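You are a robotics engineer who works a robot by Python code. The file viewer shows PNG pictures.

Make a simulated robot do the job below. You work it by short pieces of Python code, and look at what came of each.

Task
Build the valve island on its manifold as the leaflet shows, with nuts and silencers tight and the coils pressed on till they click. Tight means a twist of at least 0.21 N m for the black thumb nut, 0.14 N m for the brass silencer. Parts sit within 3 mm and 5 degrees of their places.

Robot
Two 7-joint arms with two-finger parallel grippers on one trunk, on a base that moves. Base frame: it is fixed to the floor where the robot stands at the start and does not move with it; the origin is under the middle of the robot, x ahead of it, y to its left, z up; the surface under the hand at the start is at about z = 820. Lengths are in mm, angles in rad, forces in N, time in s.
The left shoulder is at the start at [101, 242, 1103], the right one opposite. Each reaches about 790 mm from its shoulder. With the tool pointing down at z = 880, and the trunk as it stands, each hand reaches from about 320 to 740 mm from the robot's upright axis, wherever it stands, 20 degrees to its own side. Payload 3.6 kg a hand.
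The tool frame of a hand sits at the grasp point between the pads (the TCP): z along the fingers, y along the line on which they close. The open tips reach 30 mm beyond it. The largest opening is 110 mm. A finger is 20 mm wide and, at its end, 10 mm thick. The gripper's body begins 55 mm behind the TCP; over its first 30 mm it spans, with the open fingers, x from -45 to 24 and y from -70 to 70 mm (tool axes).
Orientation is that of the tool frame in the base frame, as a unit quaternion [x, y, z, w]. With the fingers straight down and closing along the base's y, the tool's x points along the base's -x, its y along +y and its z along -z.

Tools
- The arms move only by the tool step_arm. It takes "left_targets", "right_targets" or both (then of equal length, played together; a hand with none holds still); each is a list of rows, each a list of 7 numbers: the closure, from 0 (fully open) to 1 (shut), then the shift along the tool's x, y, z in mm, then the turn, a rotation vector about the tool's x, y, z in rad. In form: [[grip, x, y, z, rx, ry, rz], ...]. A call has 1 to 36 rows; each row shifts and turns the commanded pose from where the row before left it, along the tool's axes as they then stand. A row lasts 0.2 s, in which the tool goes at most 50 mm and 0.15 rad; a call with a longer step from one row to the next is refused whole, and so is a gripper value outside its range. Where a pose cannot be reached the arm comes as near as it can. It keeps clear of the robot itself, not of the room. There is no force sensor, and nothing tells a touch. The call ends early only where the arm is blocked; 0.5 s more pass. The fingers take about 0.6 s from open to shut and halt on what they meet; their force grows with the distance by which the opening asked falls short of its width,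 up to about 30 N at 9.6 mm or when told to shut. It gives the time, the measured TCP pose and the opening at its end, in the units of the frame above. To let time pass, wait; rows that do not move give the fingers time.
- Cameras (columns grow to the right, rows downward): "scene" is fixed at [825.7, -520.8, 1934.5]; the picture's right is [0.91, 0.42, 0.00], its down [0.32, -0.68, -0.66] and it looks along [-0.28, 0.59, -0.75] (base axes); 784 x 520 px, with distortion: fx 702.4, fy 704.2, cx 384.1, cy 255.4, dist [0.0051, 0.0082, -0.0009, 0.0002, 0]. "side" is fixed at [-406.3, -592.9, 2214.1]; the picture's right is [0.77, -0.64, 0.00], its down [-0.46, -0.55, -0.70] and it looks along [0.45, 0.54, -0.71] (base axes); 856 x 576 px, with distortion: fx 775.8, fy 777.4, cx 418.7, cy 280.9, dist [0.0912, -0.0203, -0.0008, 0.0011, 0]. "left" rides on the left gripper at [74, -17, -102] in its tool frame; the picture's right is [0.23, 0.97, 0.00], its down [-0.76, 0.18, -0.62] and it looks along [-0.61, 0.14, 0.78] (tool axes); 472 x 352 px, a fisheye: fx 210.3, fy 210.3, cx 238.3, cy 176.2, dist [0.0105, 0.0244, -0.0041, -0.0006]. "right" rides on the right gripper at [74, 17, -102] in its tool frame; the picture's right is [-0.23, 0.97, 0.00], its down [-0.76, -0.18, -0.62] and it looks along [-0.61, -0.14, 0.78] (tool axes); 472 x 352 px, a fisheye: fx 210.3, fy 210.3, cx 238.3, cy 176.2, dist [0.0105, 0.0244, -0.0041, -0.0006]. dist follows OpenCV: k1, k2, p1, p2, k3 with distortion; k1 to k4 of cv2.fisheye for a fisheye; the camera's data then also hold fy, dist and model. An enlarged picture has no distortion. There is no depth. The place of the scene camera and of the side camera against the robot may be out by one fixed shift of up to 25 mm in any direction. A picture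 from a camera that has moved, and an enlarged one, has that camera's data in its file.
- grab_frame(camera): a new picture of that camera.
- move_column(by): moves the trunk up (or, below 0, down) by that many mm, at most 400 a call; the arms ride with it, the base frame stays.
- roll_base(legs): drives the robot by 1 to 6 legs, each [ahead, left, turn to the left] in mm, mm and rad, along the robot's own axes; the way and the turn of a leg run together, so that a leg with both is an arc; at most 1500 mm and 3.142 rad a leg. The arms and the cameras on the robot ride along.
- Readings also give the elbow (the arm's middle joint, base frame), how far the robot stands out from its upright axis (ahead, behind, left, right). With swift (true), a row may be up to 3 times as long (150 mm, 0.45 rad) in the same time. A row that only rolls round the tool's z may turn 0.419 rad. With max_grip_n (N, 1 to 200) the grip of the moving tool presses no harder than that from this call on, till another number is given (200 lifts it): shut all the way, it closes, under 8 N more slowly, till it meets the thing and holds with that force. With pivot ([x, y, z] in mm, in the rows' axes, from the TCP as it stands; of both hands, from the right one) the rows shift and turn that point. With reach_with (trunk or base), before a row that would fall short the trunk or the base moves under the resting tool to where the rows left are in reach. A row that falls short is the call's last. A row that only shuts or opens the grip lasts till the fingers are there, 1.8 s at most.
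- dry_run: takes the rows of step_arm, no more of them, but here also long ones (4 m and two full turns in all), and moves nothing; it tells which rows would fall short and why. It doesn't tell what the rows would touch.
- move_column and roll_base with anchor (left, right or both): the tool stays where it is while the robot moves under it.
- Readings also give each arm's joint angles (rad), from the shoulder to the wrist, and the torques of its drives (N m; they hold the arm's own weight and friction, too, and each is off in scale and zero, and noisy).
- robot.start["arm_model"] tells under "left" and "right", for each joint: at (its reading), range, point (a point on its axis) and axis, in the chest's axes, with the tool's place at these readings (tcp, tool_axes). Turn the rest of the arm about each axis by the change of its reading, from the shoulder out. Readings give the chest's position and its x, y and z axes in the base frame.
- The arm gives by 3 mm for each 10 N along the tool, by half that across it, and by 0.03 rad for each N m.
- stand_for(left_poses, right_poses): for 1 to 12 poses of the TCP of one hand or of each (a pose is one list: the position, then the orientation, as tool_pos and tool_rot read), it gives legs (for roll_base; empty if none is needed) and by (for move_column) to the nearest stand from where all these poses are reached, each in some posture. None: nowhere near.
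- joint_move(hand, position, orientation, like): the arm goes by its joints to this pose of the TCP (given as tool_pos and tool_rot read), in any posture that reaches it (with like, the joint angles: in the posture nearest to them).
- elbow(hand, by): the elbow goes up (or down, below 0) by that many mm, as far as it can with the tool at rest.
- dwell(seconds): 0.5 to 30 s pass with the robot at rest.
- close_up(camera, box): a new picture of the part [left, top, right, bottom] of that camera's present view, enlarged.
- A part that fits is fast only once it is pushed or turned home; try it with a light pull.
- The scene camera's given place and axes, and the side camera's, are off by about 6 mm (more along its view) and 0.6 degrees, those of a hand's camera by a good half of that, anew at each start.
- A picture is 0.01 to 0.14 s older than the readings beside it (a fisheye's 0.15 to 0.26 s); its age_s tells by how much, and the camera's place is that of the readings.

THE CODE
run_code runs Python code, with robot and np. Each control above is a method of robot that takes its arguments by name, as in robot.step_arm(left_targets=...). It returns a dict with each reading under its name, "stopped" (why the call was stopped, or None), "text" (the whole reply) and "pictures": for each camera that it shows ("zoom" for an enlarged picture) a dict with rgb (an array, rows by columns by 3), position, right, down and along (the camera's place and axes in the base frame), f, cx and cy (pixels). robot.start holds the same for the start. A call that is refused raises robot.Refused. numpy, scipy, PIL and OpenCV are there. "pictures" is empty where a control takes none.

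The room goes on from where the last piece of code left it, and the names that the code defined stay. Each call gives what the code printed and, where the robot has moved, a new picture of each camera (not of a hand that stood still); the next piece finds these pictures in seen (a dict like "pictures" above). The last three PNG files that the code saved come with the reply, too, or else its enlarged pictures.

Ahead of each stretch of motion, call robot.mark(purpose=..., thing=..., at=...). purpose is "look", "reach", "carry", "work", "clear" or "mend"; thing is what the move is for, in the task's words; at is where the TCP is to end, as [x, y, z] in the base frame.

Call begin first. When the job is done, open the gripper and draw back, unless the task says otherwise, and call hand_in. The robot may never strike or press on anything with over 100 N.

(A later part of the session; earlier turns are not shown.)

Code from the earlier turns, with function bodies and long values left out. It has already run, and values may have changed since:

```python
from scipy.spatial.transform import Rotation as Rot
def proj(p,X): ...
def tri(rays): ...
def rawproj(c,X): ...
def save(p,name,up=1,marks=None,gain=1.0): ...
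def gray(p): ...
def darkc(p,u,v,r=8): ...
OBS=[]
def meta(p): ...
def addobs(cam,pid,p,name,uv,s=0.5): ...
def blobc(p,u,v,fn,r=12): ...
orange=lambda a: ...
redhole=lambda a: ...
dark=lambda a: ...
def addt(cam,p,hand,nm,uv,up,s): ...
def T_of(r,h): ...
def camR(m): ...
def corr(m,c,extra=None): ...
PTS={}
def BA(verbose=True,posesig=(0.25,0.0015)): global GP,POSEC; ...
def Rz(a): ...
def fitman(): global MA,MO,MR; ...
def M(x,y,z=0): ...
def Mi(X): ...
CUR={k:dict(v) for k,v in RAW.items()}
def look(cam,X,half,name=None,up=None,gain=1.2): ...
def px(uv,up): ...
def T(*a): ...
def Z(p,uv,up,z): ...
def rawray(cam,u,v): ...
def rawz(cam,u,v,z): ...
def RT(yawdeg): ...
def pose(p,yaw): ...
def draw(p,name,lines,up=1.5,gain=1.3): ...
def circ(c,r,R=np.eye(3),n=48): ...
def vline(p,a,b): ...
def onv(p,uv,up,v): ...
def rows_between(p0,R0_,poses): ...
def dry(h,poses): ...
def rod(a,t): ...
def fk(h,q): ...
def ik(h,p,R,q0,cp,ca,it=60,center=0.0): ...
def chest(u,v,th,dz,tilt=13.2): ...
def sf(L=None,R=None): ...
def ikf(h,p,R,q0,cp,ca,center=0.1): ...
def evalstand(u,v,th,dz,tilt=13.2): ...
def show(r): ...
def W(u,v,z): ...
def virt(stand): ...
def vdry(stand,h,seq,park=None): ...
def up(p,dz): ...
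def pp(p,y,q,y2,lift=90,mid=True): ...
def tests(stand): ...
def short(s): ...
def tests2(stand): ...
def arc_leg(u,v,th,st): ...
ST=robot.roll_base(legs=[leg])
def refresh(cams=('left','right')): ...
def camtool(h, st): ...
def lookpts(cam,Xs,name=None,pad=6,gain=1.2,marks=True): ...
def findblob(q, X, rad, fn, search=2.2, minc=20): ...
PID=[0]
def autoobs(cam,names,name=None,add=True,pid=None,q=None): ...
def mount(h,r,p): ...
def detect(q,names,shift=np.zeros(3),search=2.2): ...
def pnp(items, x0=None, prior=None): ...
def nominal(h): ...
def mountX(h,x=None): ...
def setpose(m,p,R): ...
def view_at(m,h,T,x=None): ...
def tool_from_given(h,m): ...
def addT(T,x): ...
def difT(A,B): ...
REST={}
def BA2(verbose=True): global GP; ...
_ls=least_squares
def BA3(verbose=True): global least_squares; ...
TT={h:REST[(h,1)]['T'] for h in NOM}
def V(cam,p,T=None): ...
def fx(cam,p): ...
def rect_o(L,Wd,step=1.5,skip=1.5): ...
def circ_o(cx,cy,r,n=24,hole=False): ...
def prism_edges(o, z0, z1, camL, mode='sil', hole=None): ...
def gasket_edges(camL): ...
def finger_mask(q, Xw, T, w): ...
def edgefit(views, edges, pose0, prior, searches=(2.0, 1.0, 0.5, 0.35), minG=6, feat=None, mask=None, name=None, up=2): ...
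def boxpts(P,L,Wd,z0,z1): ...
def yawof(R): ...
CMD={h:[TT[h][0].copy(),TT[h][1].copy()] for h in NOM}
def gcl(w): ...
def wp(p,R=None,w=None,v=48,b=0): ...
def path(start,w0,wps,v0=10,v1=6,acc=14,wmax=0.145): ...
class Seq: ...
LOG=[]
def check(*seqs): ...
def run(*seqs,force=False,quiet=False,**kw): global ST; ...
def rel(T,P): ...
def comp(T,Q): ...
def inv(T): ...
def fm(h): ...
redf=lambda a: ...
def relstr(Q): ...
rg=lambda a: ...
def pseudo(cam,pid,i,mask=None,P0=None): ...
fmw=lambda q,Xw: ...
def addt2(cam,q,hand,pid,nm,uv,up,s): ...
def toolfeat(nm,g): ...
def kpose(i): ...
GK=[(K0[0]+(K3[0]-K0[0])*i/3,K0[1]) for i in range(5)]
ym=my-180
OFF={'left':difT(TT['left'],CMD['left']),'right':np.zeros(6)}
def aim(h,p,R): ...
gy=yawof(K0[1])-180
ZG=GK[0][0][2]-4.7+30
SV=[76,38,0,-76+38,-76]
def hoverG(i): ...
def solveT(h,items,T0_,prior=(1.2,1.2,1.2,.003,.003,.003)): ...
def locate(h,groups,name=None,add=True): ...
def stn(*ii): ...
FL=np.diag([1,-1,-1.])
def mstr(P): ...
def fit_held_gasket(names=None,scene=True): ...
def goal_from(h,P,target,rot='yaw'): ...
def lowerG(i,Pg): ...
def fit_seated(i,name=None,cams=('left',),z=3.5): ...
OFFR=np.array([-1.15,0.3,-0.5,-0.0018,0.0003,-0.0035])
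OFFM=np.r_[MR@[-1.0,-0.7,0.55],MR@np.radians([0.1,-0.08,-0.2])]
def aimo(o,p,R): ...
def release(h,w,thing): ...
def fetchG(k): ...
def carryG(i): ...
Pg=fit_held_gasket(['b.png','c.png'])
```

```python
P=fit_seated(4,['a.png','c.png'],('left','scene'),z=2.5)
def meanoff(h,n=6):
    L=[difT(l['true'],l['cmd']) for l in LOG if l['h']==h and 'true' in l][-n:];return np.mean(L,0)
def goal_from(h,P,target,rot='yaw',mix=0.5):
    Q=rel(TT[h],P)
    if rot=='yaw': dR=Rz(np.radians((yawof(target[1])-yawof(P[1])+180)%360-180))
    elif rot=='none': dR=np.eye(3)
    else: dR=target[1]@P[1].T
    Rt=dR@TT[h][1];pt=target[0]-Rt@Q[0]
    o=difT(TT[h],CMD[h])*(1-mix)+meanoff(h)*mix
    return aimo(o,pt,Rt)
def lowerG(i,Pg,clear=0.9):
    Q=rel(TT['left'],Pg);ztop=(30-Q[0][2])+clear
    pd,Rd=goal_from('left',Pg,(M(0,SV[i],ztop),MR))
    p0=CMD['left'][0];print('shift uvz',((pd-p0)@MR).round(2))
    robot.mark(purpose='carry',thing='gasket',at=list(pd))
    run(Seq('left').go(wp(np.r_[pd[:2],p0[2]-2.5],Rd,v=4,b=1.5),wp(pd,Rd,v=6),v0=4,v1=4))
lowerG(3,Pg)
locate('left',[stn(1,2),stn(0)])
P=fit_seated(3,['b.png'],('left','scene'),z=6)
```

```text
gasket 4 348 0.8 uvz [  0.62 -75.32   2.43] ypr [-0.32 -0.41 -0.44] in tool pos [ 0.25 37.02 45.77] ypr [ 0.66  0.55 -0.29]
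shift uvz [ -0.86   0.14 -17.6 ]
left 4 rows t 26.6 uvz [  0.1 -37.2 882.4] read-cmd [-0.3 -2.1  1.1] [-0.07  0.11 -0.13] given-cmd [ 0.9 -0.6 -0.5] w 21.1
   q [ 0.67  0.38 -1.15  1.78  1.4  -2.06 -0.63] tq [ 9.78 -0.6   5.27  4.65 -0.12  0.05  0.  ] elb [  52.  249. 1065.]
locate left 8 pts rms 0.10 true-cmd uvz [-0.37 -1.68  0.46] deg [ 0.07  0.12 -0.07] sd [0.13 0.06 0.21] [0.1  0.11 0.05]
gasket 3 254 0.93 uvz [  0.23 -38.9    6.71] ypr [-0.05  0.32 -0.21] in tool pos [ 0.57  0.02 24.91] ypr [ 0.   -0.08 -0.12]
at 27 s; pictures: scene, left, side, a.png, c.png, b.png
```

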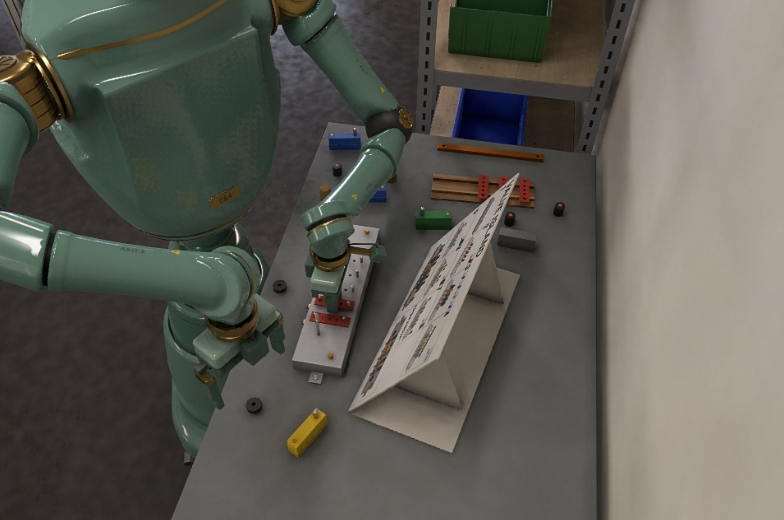

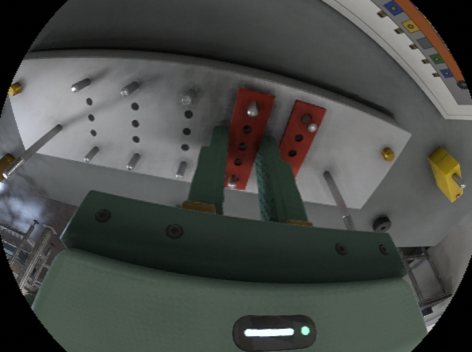

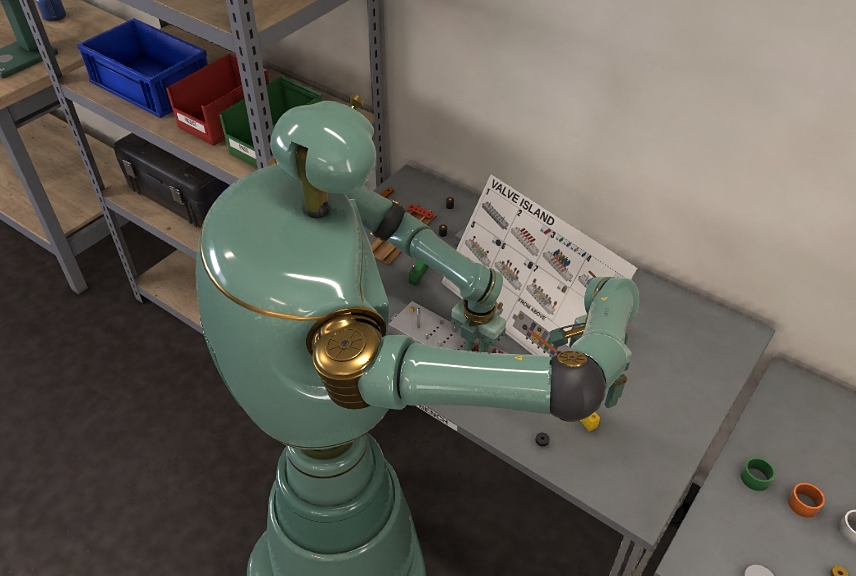

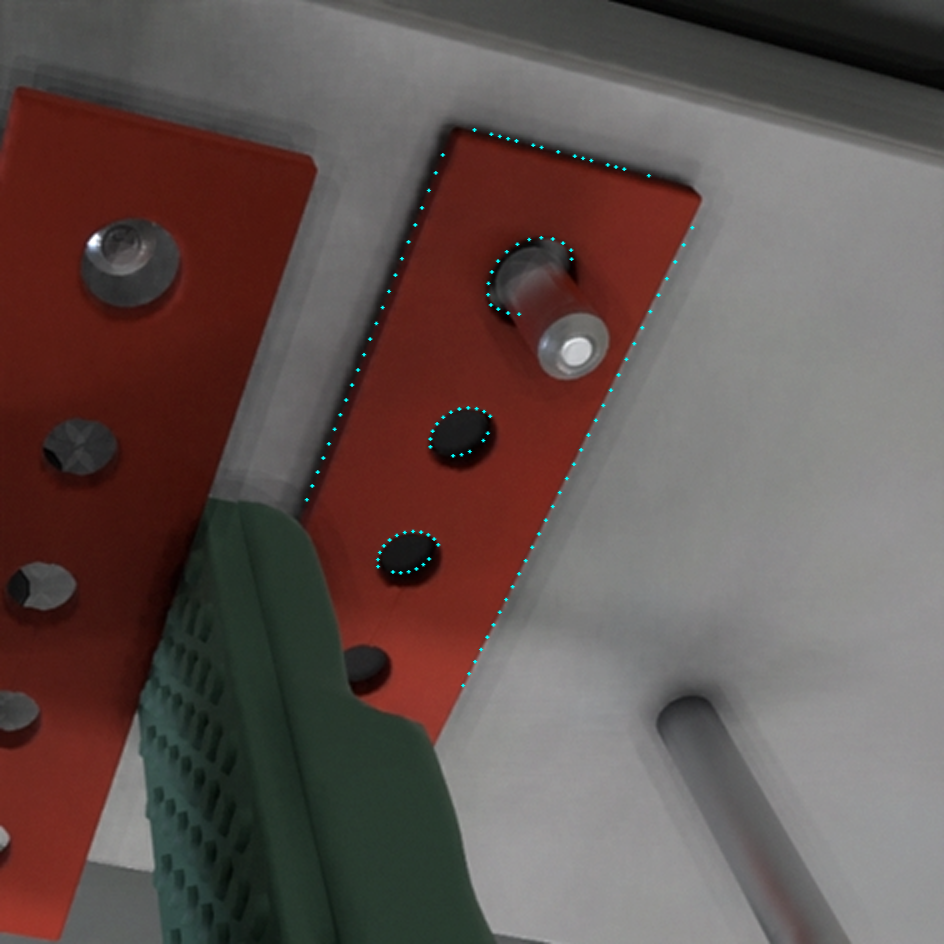

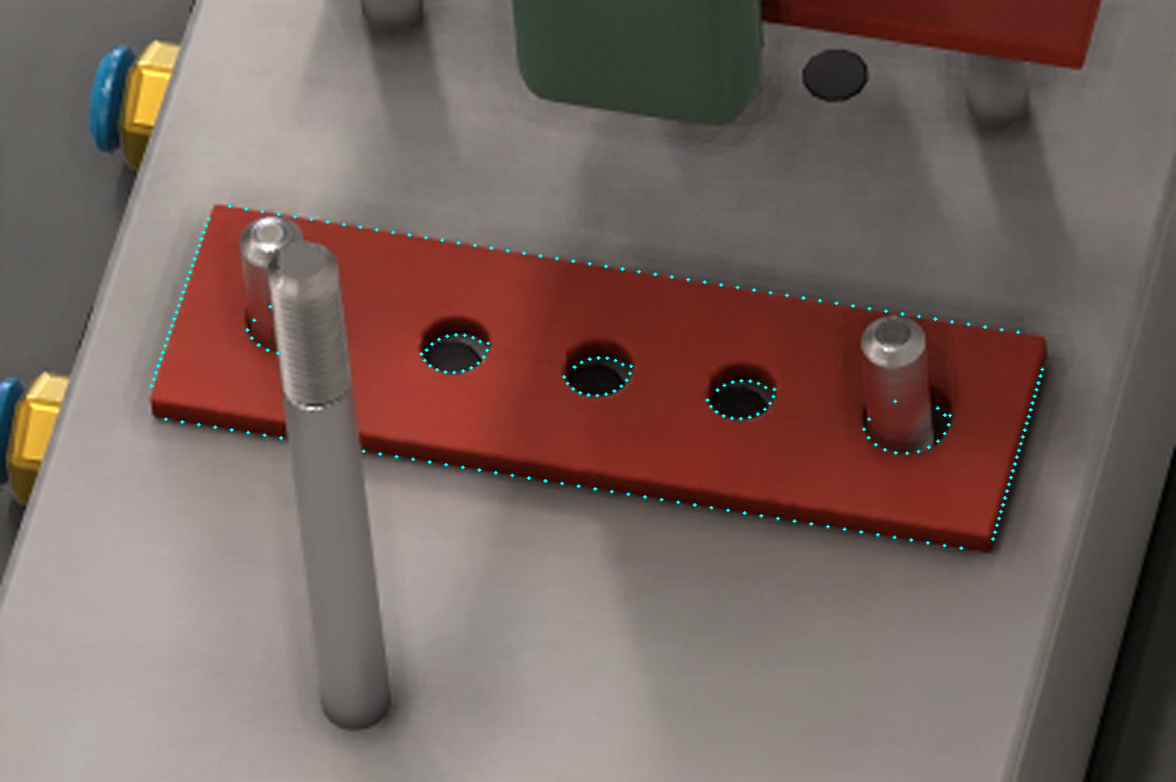

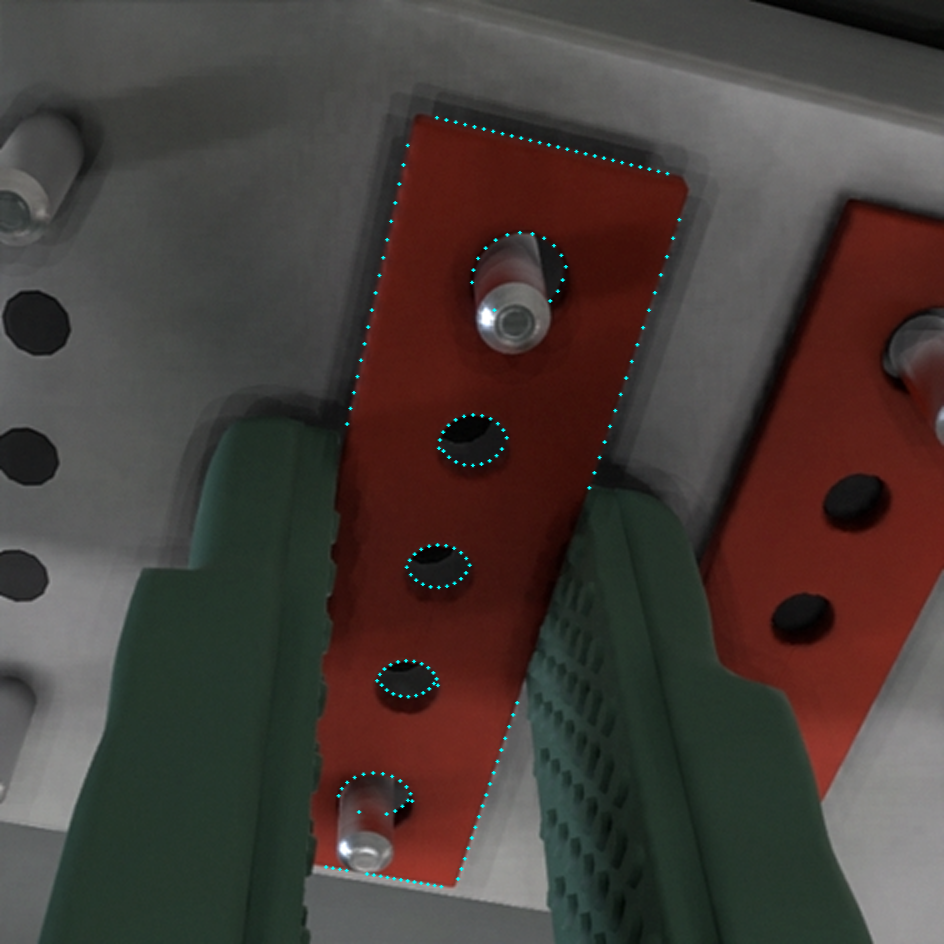

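```python
PL={}   # placed parts, in base frame
PL['g4']=(M(0.62,-75.32,2.43),MR@Rz(np.radians(-0.32)))
OFFR[2]=-0.9
OFFM=meanoff('left')
release('left',28,'gasket')
fetchG(2)
assert 18<ST['left_grip_width']<23
carryG(2)
locate('left',[stn(1),stn(0)])
Pg=fit_held_gasket(['b.png','c.png'])
P=fit_seated(3,['a.png'],('left','scene'),z=2.5)
```

```text
left 21 rows t 31.8 uvz [247.2 360.8 862. ] read-cmd [-0.8 -0.9  0.2] [0.19 0.23 0.23] given-cmd [-0.   1.  -0.9] w 21.4
   q [ 0.26  1.38 -0.84  1.54  1.66 -1.09 -0.4 ] tq [ 6.05 13.5   6.31  0.35 -0.05  0.03 -0.04] elb [  68.  506. 1228.]
left 17 rows t 35.7 uvz [  0.9   1.1 900.4] read-cmd [ 1.  -1.  -1.7] [-0.02 -0.23  0.16] given-cmd [ 1.6  0.2 -1.3] w 21.2
   q [ 0.62  0.49 -1.11  1.95  1.45 -2.14 -0.56] tq [ 8.79  0.85  5.46  4.27 -0.12  0.11 -0.06] elb [  57.  283. 1063.]
locate left 6 pts rms 0.17 true-cmd uvz [-0.22 -0.76  0.62] deg [-0.09 -0.1   0.02] sd [0.14 0.12 0.22] [0.13 0.15 0.06]
hand 197 0.96 in tool pos [ 0.71  0.   26.25] ypr [ 0.18 -0.58  0.69] | uvz [ 1.4   0.24 23.45] ypr [-0.08  0.48  0.54]
both 249 0.92 in tool pos [ 0.54  0.06 26.66] ypr [ 0.18 -0.88 -0.06] | uvz [ 1.24  0.18 23.03] ypr [-0.09  0.78 -0.21]
gasket 3 351 0.85 uvz [  0.42 -38.11   2.55] ypr [-0.24 -0.29 -0.56] in tool pos [-0.38 38.3  47.25] ypr [ 0.34  0.19 -0.41]
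at 36 s; pictures: scene, left, side, b.png, c.png, a.png
```

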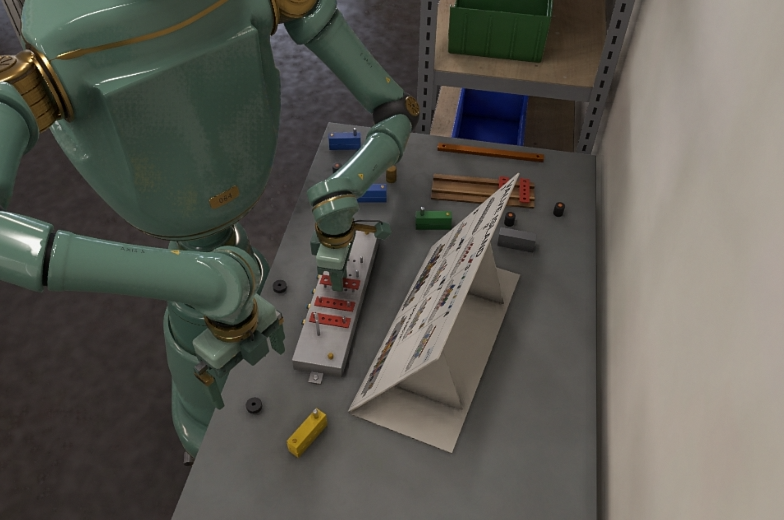

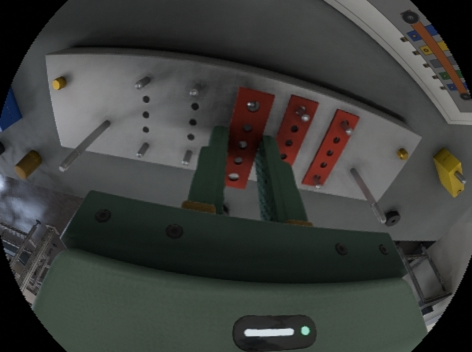

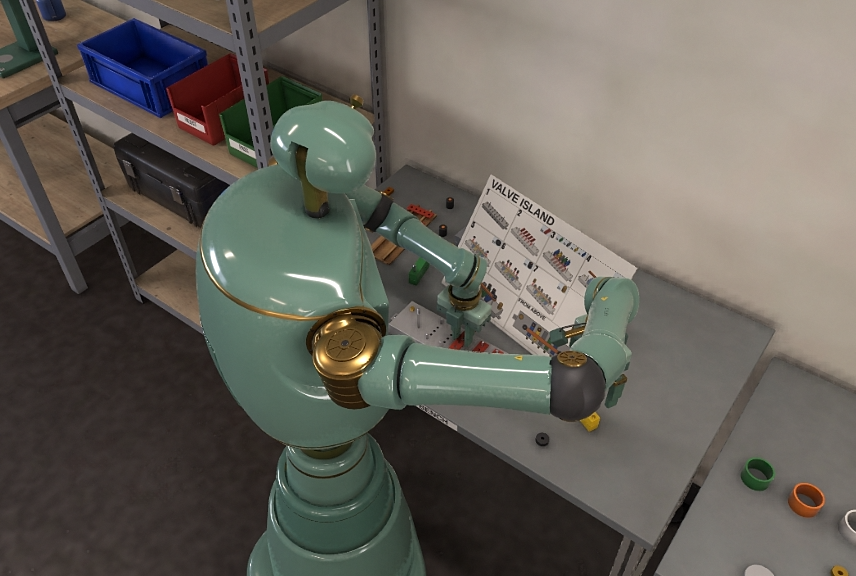

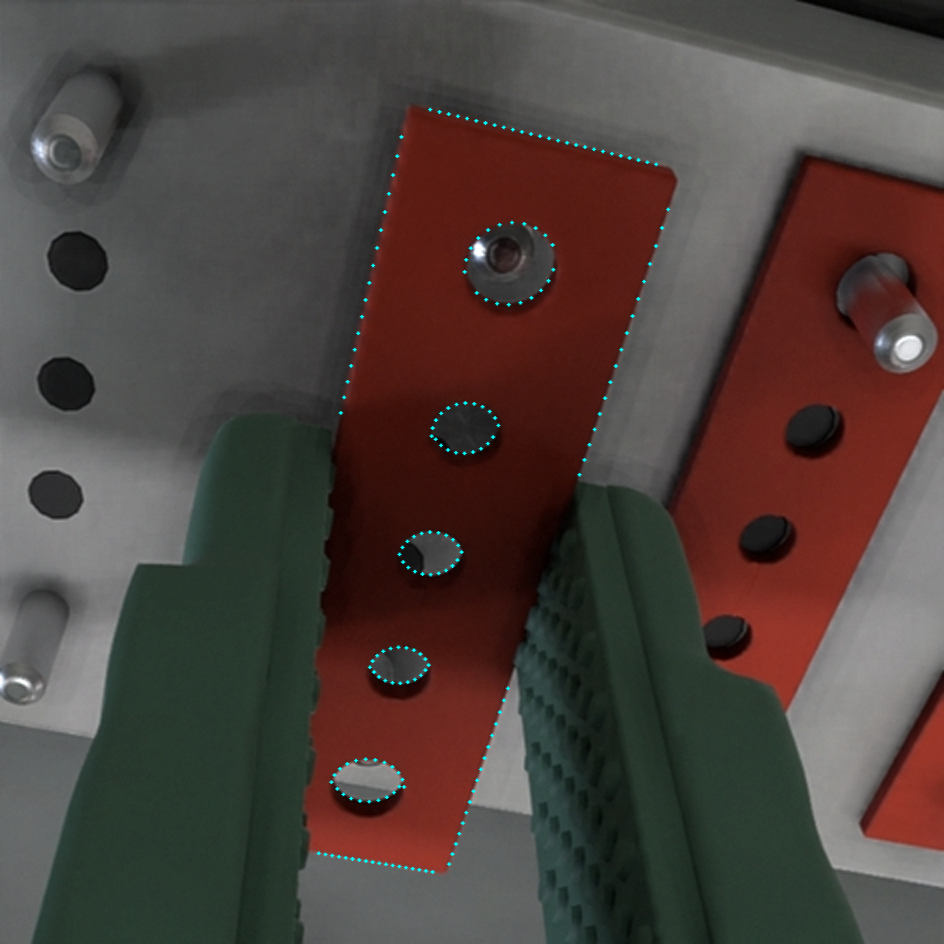

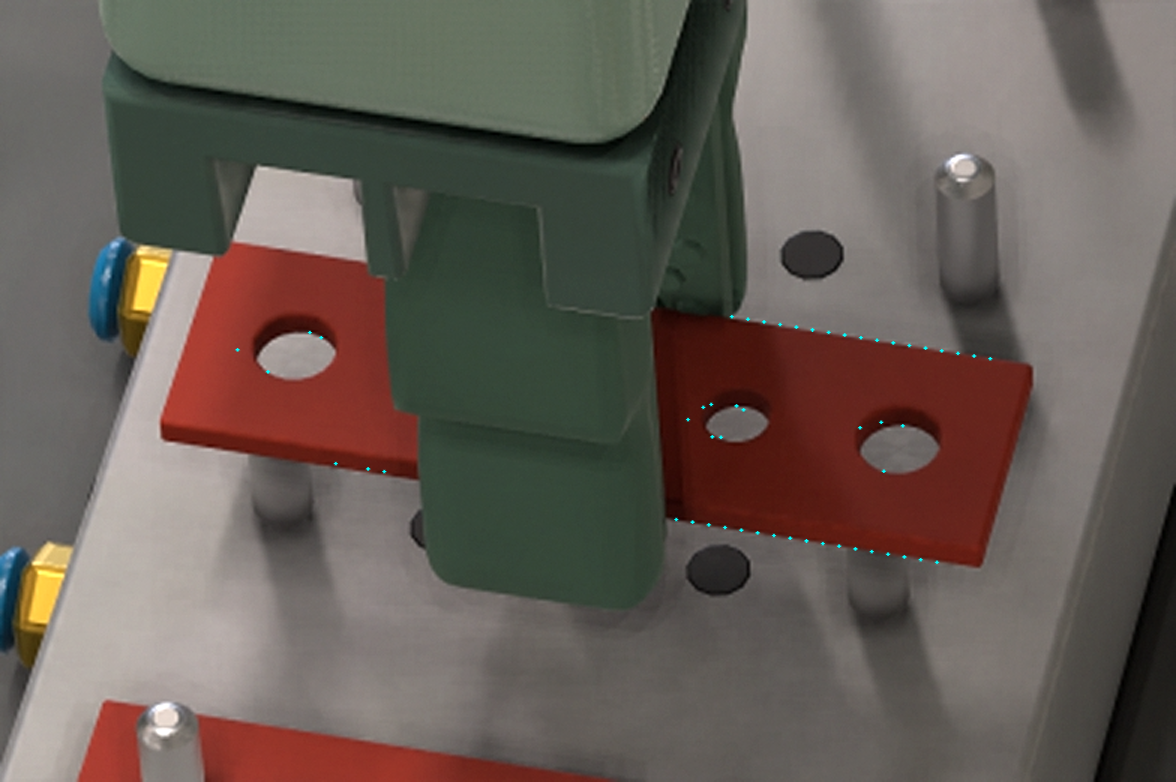

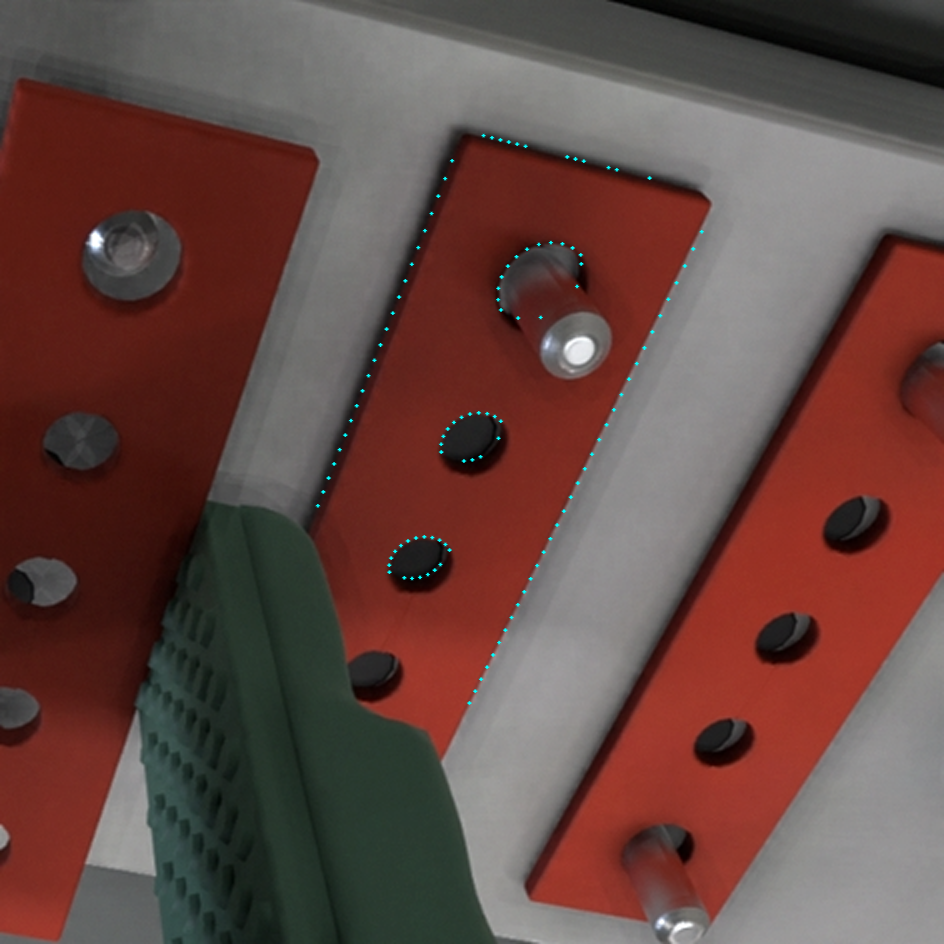

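```python
PL['g3']=P
OBS[:]=[o for o in OBS if not(o[0]=='left' and o[1]==PID[0])]
old=CUR['left']['position'].copy();refresh(['left']);print(old,CUR['left']['position'],CUR['left']['age_s'])
locate('left',[stn(1),stn(0)],'a.png')
Pg=fit_held_gasket(['b.png','c.png'])
```

```text
[ 454.5  266.3 1001.2] [ 454.5  266.3 1001.2] 0.211
locate left 6 pts rms 0.11 true-cmd uvz [-0.23 -0.77  0.62] deg [-0.06 -0.11 -0.01] sd [0.13 0.12 0.21] [0.13 0.13 0.06]
hand 197 0.96 in tool pos [ 0.71  0.   26.24] ypr [ 0.19 -0.59  0.75] | uvz [ 1.39  0.24 23.46] ypr [-0.11  0.48  0.62]
both 246 0.91 in tool pos [ 0.54  0.06 26.67] ypr [ 0.18 -0.89 -0.1 ] | uvz [ 1.23  0.18 23.03] ypr [-0.11  0.77 -0.23]
at 36 s; pictures: a.png, b.png, c.png
```

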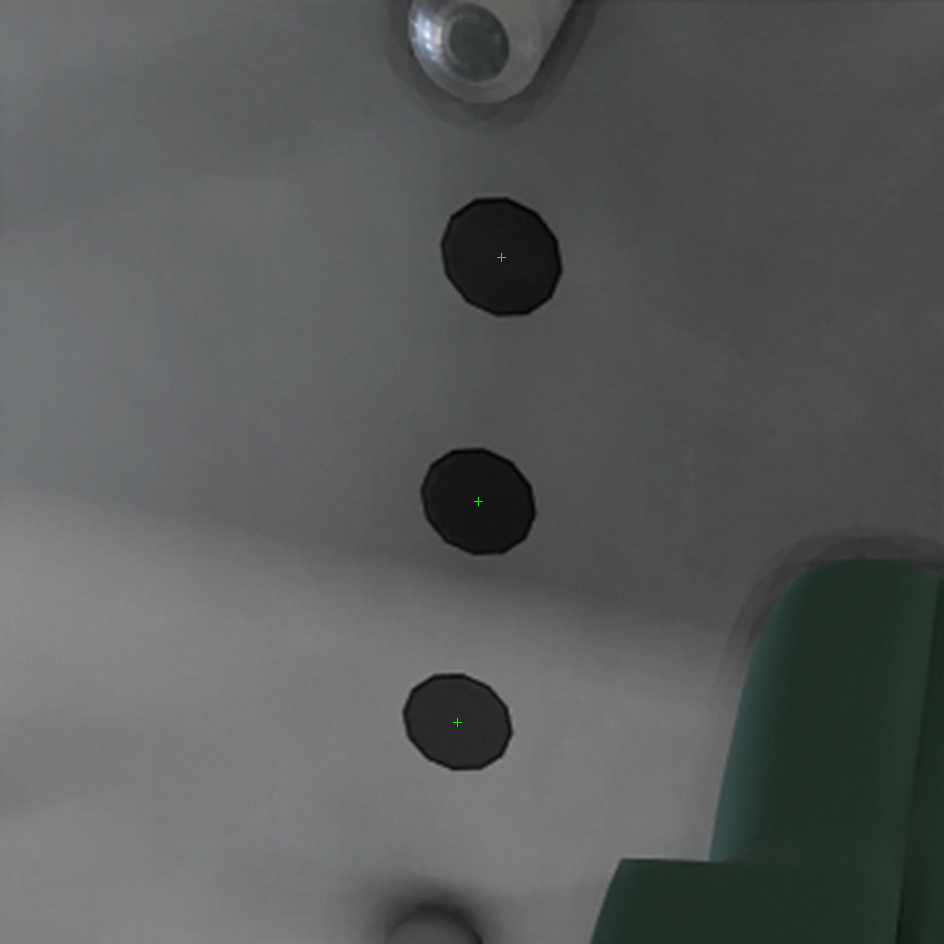

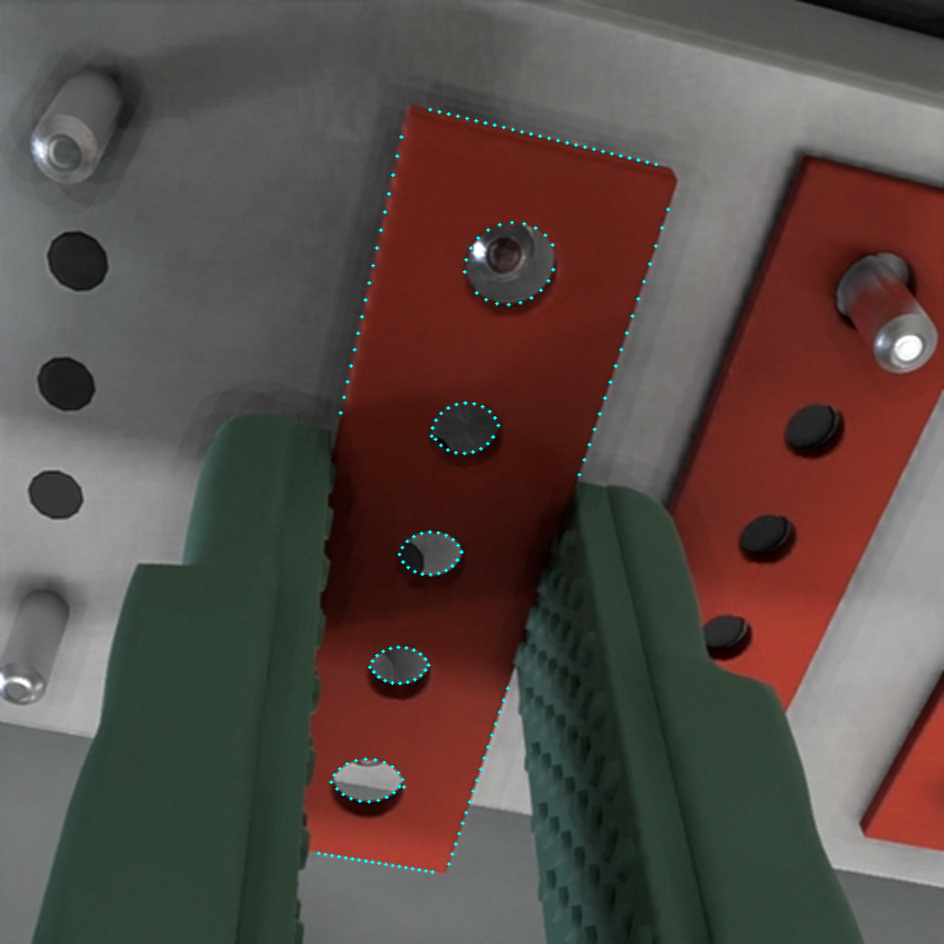

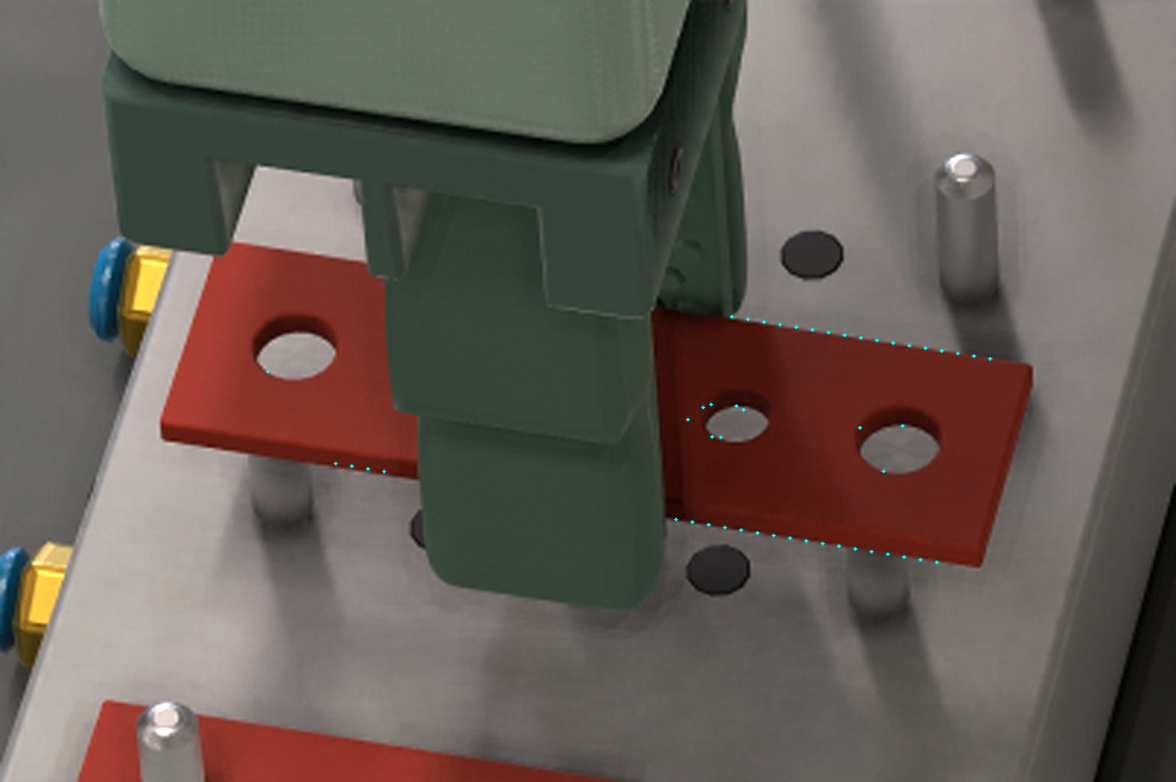

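```python
def settle(h,t=0.5):
    global ST
    ST=robot.dwell(seconds=t);PID[0]+=1;refresh([h]);rd=T_of(ST,h);gv=tool_from_given(h,CUR[h])
    REST[(h,PID[0])]=dict(read=rd,given=gv,T=rd);TT[h]=addT(rd,difT(gv,rd)*.35)
    LOG.append(dict(h=h,pid=PID[0],cmd=tuple(CMD[h]),read=rd,given=gv,q=ST[h+'_joint angles'],tq=ST[h+'_joint torques'],elb=ST[h+'_elbow']))
    print('read-cmd',(difT(rd,CMD[h])[:3]@MR).round(1),'given-cmd',(difT(gv,CMD[h])[:3]@MR).round(1),np.round(ST[h+'_joint torques'],2))
OBS[:]=[o for o in OBS if not(o[0]=='left' and o[1]==PID[0])]
settle('left')
locate('left',[stn(1),stn(0)])
Pg=fit_held_gasket(['b.png','c.png'])
```

```text
read-cmd [ 0.8 -0.8 -1.7] given-cmd [ 1.8  0.2 -1.4] [ 9.33  0.88  5.24  4.35 -0.05  0.   -0.01]
locate left 6 pts rms 0.16 true-cmd uvz [ 1.11 -0.14 -1.17] deg [-0.18 -0.12  0.1 ] sd [0.14 0.13 0.23] [0.14 0.14 0.06]
hand 197 0.96 in tool pos [ 0.69  0.02 26.24] ypr [ 0.2  -0.61  0.75] | uvz [ 2.73  0.8  21.67] ypr [-0.02  0.49  0.51]
both 345 0.9 in tool pos [ 0.9  -0.04 25.9 ] ypr [ 0.12 -0.28 -0.1 ] | uvz [ 2.94  0.86 22.01] ypr [ 0.05  0.15 -0.35]
at 36 s; pictures: scene, side, b.png, c.png
```

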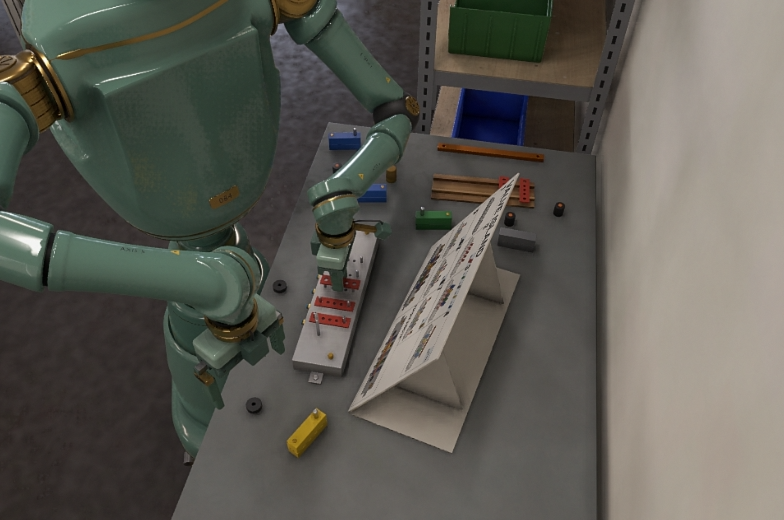

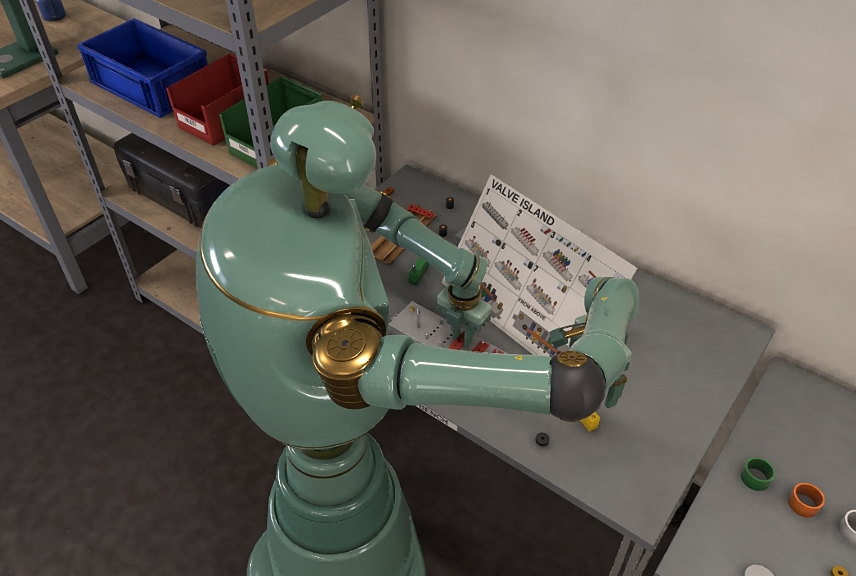

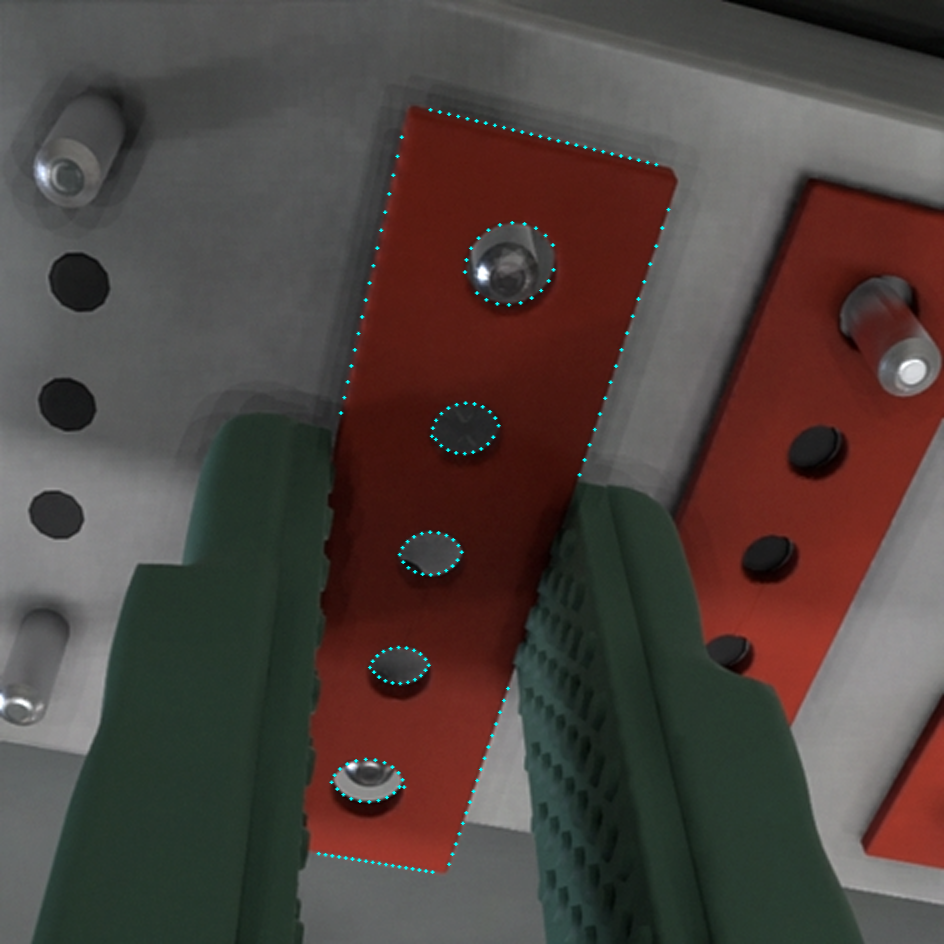

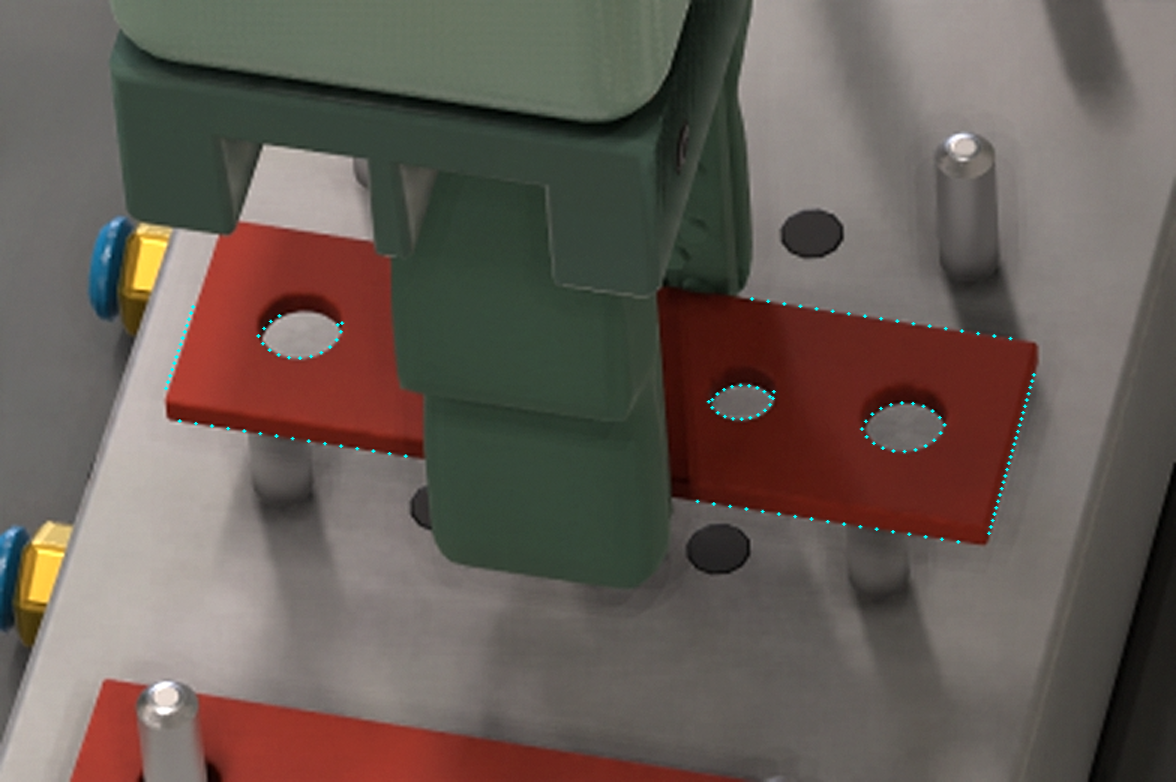

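```python
def lowerG(i,Pg,clear=0.9):
    Q=rel(TT['left'],Pg);ztop=(30-Q[0][2])+clear
    pd,Rd=goal_from('left',Pg,(M(0,SV[i],ztop),MR))
    p0=CMD['left'][0];print('shift uvz',((pd-p0)@MR).round(2))
    robot.mark(purpose='carry',thing='gasket',at=list(pd))
    run(Seq('left').go(wp(np.r_[pd[:2],p0[2]-1.5],Rd,v=3,b=1),wp(pd,Rd,v=6),v0=4,v1=4).wait())
lowerG(2,Pg)
locate('left',[stn(1),stn(0)])
P=fit_seated(2,['a.png','b.png'],('left','scene'),z=5)
```

```text
shift uvz [ -2.17  -0.5  -17.62]
left 5 rows t 37.3 uvz [ -1.3   0.6 882.7] read-cmd [-0.9 -1.4 -0.5] [ 0.17 -0.15  0.26] given-cmd [ 1.1  0.3 -1.6] w 21.2
   q [ 0.59  0.48 -1.12  1.9   1.39 -2.09 -0.61] tq [ 9.3  -0.59  4.6   3.68 -0.17  0.13  0.01] elb [  51.  283. 1060.]
locate left 5 pts rms 0.27 true-cmd uvz [-0.39 -0.76 -0.39] deg [ 0.08 -0.08  0.14] sd [0.13 0.08 0.26] [0.14 0.14 0.07]
gasket 2 258 0.94 uvz [-0.87 -0.16  4.95] ypr [ 0.1   0.19 -0.29] in tool pos [ 0.77 -0.06 26.12] ypr [ 0.14 -0.31 -0.21]
at 37 s; pictures: scene, left, side, a.png, b.png
```

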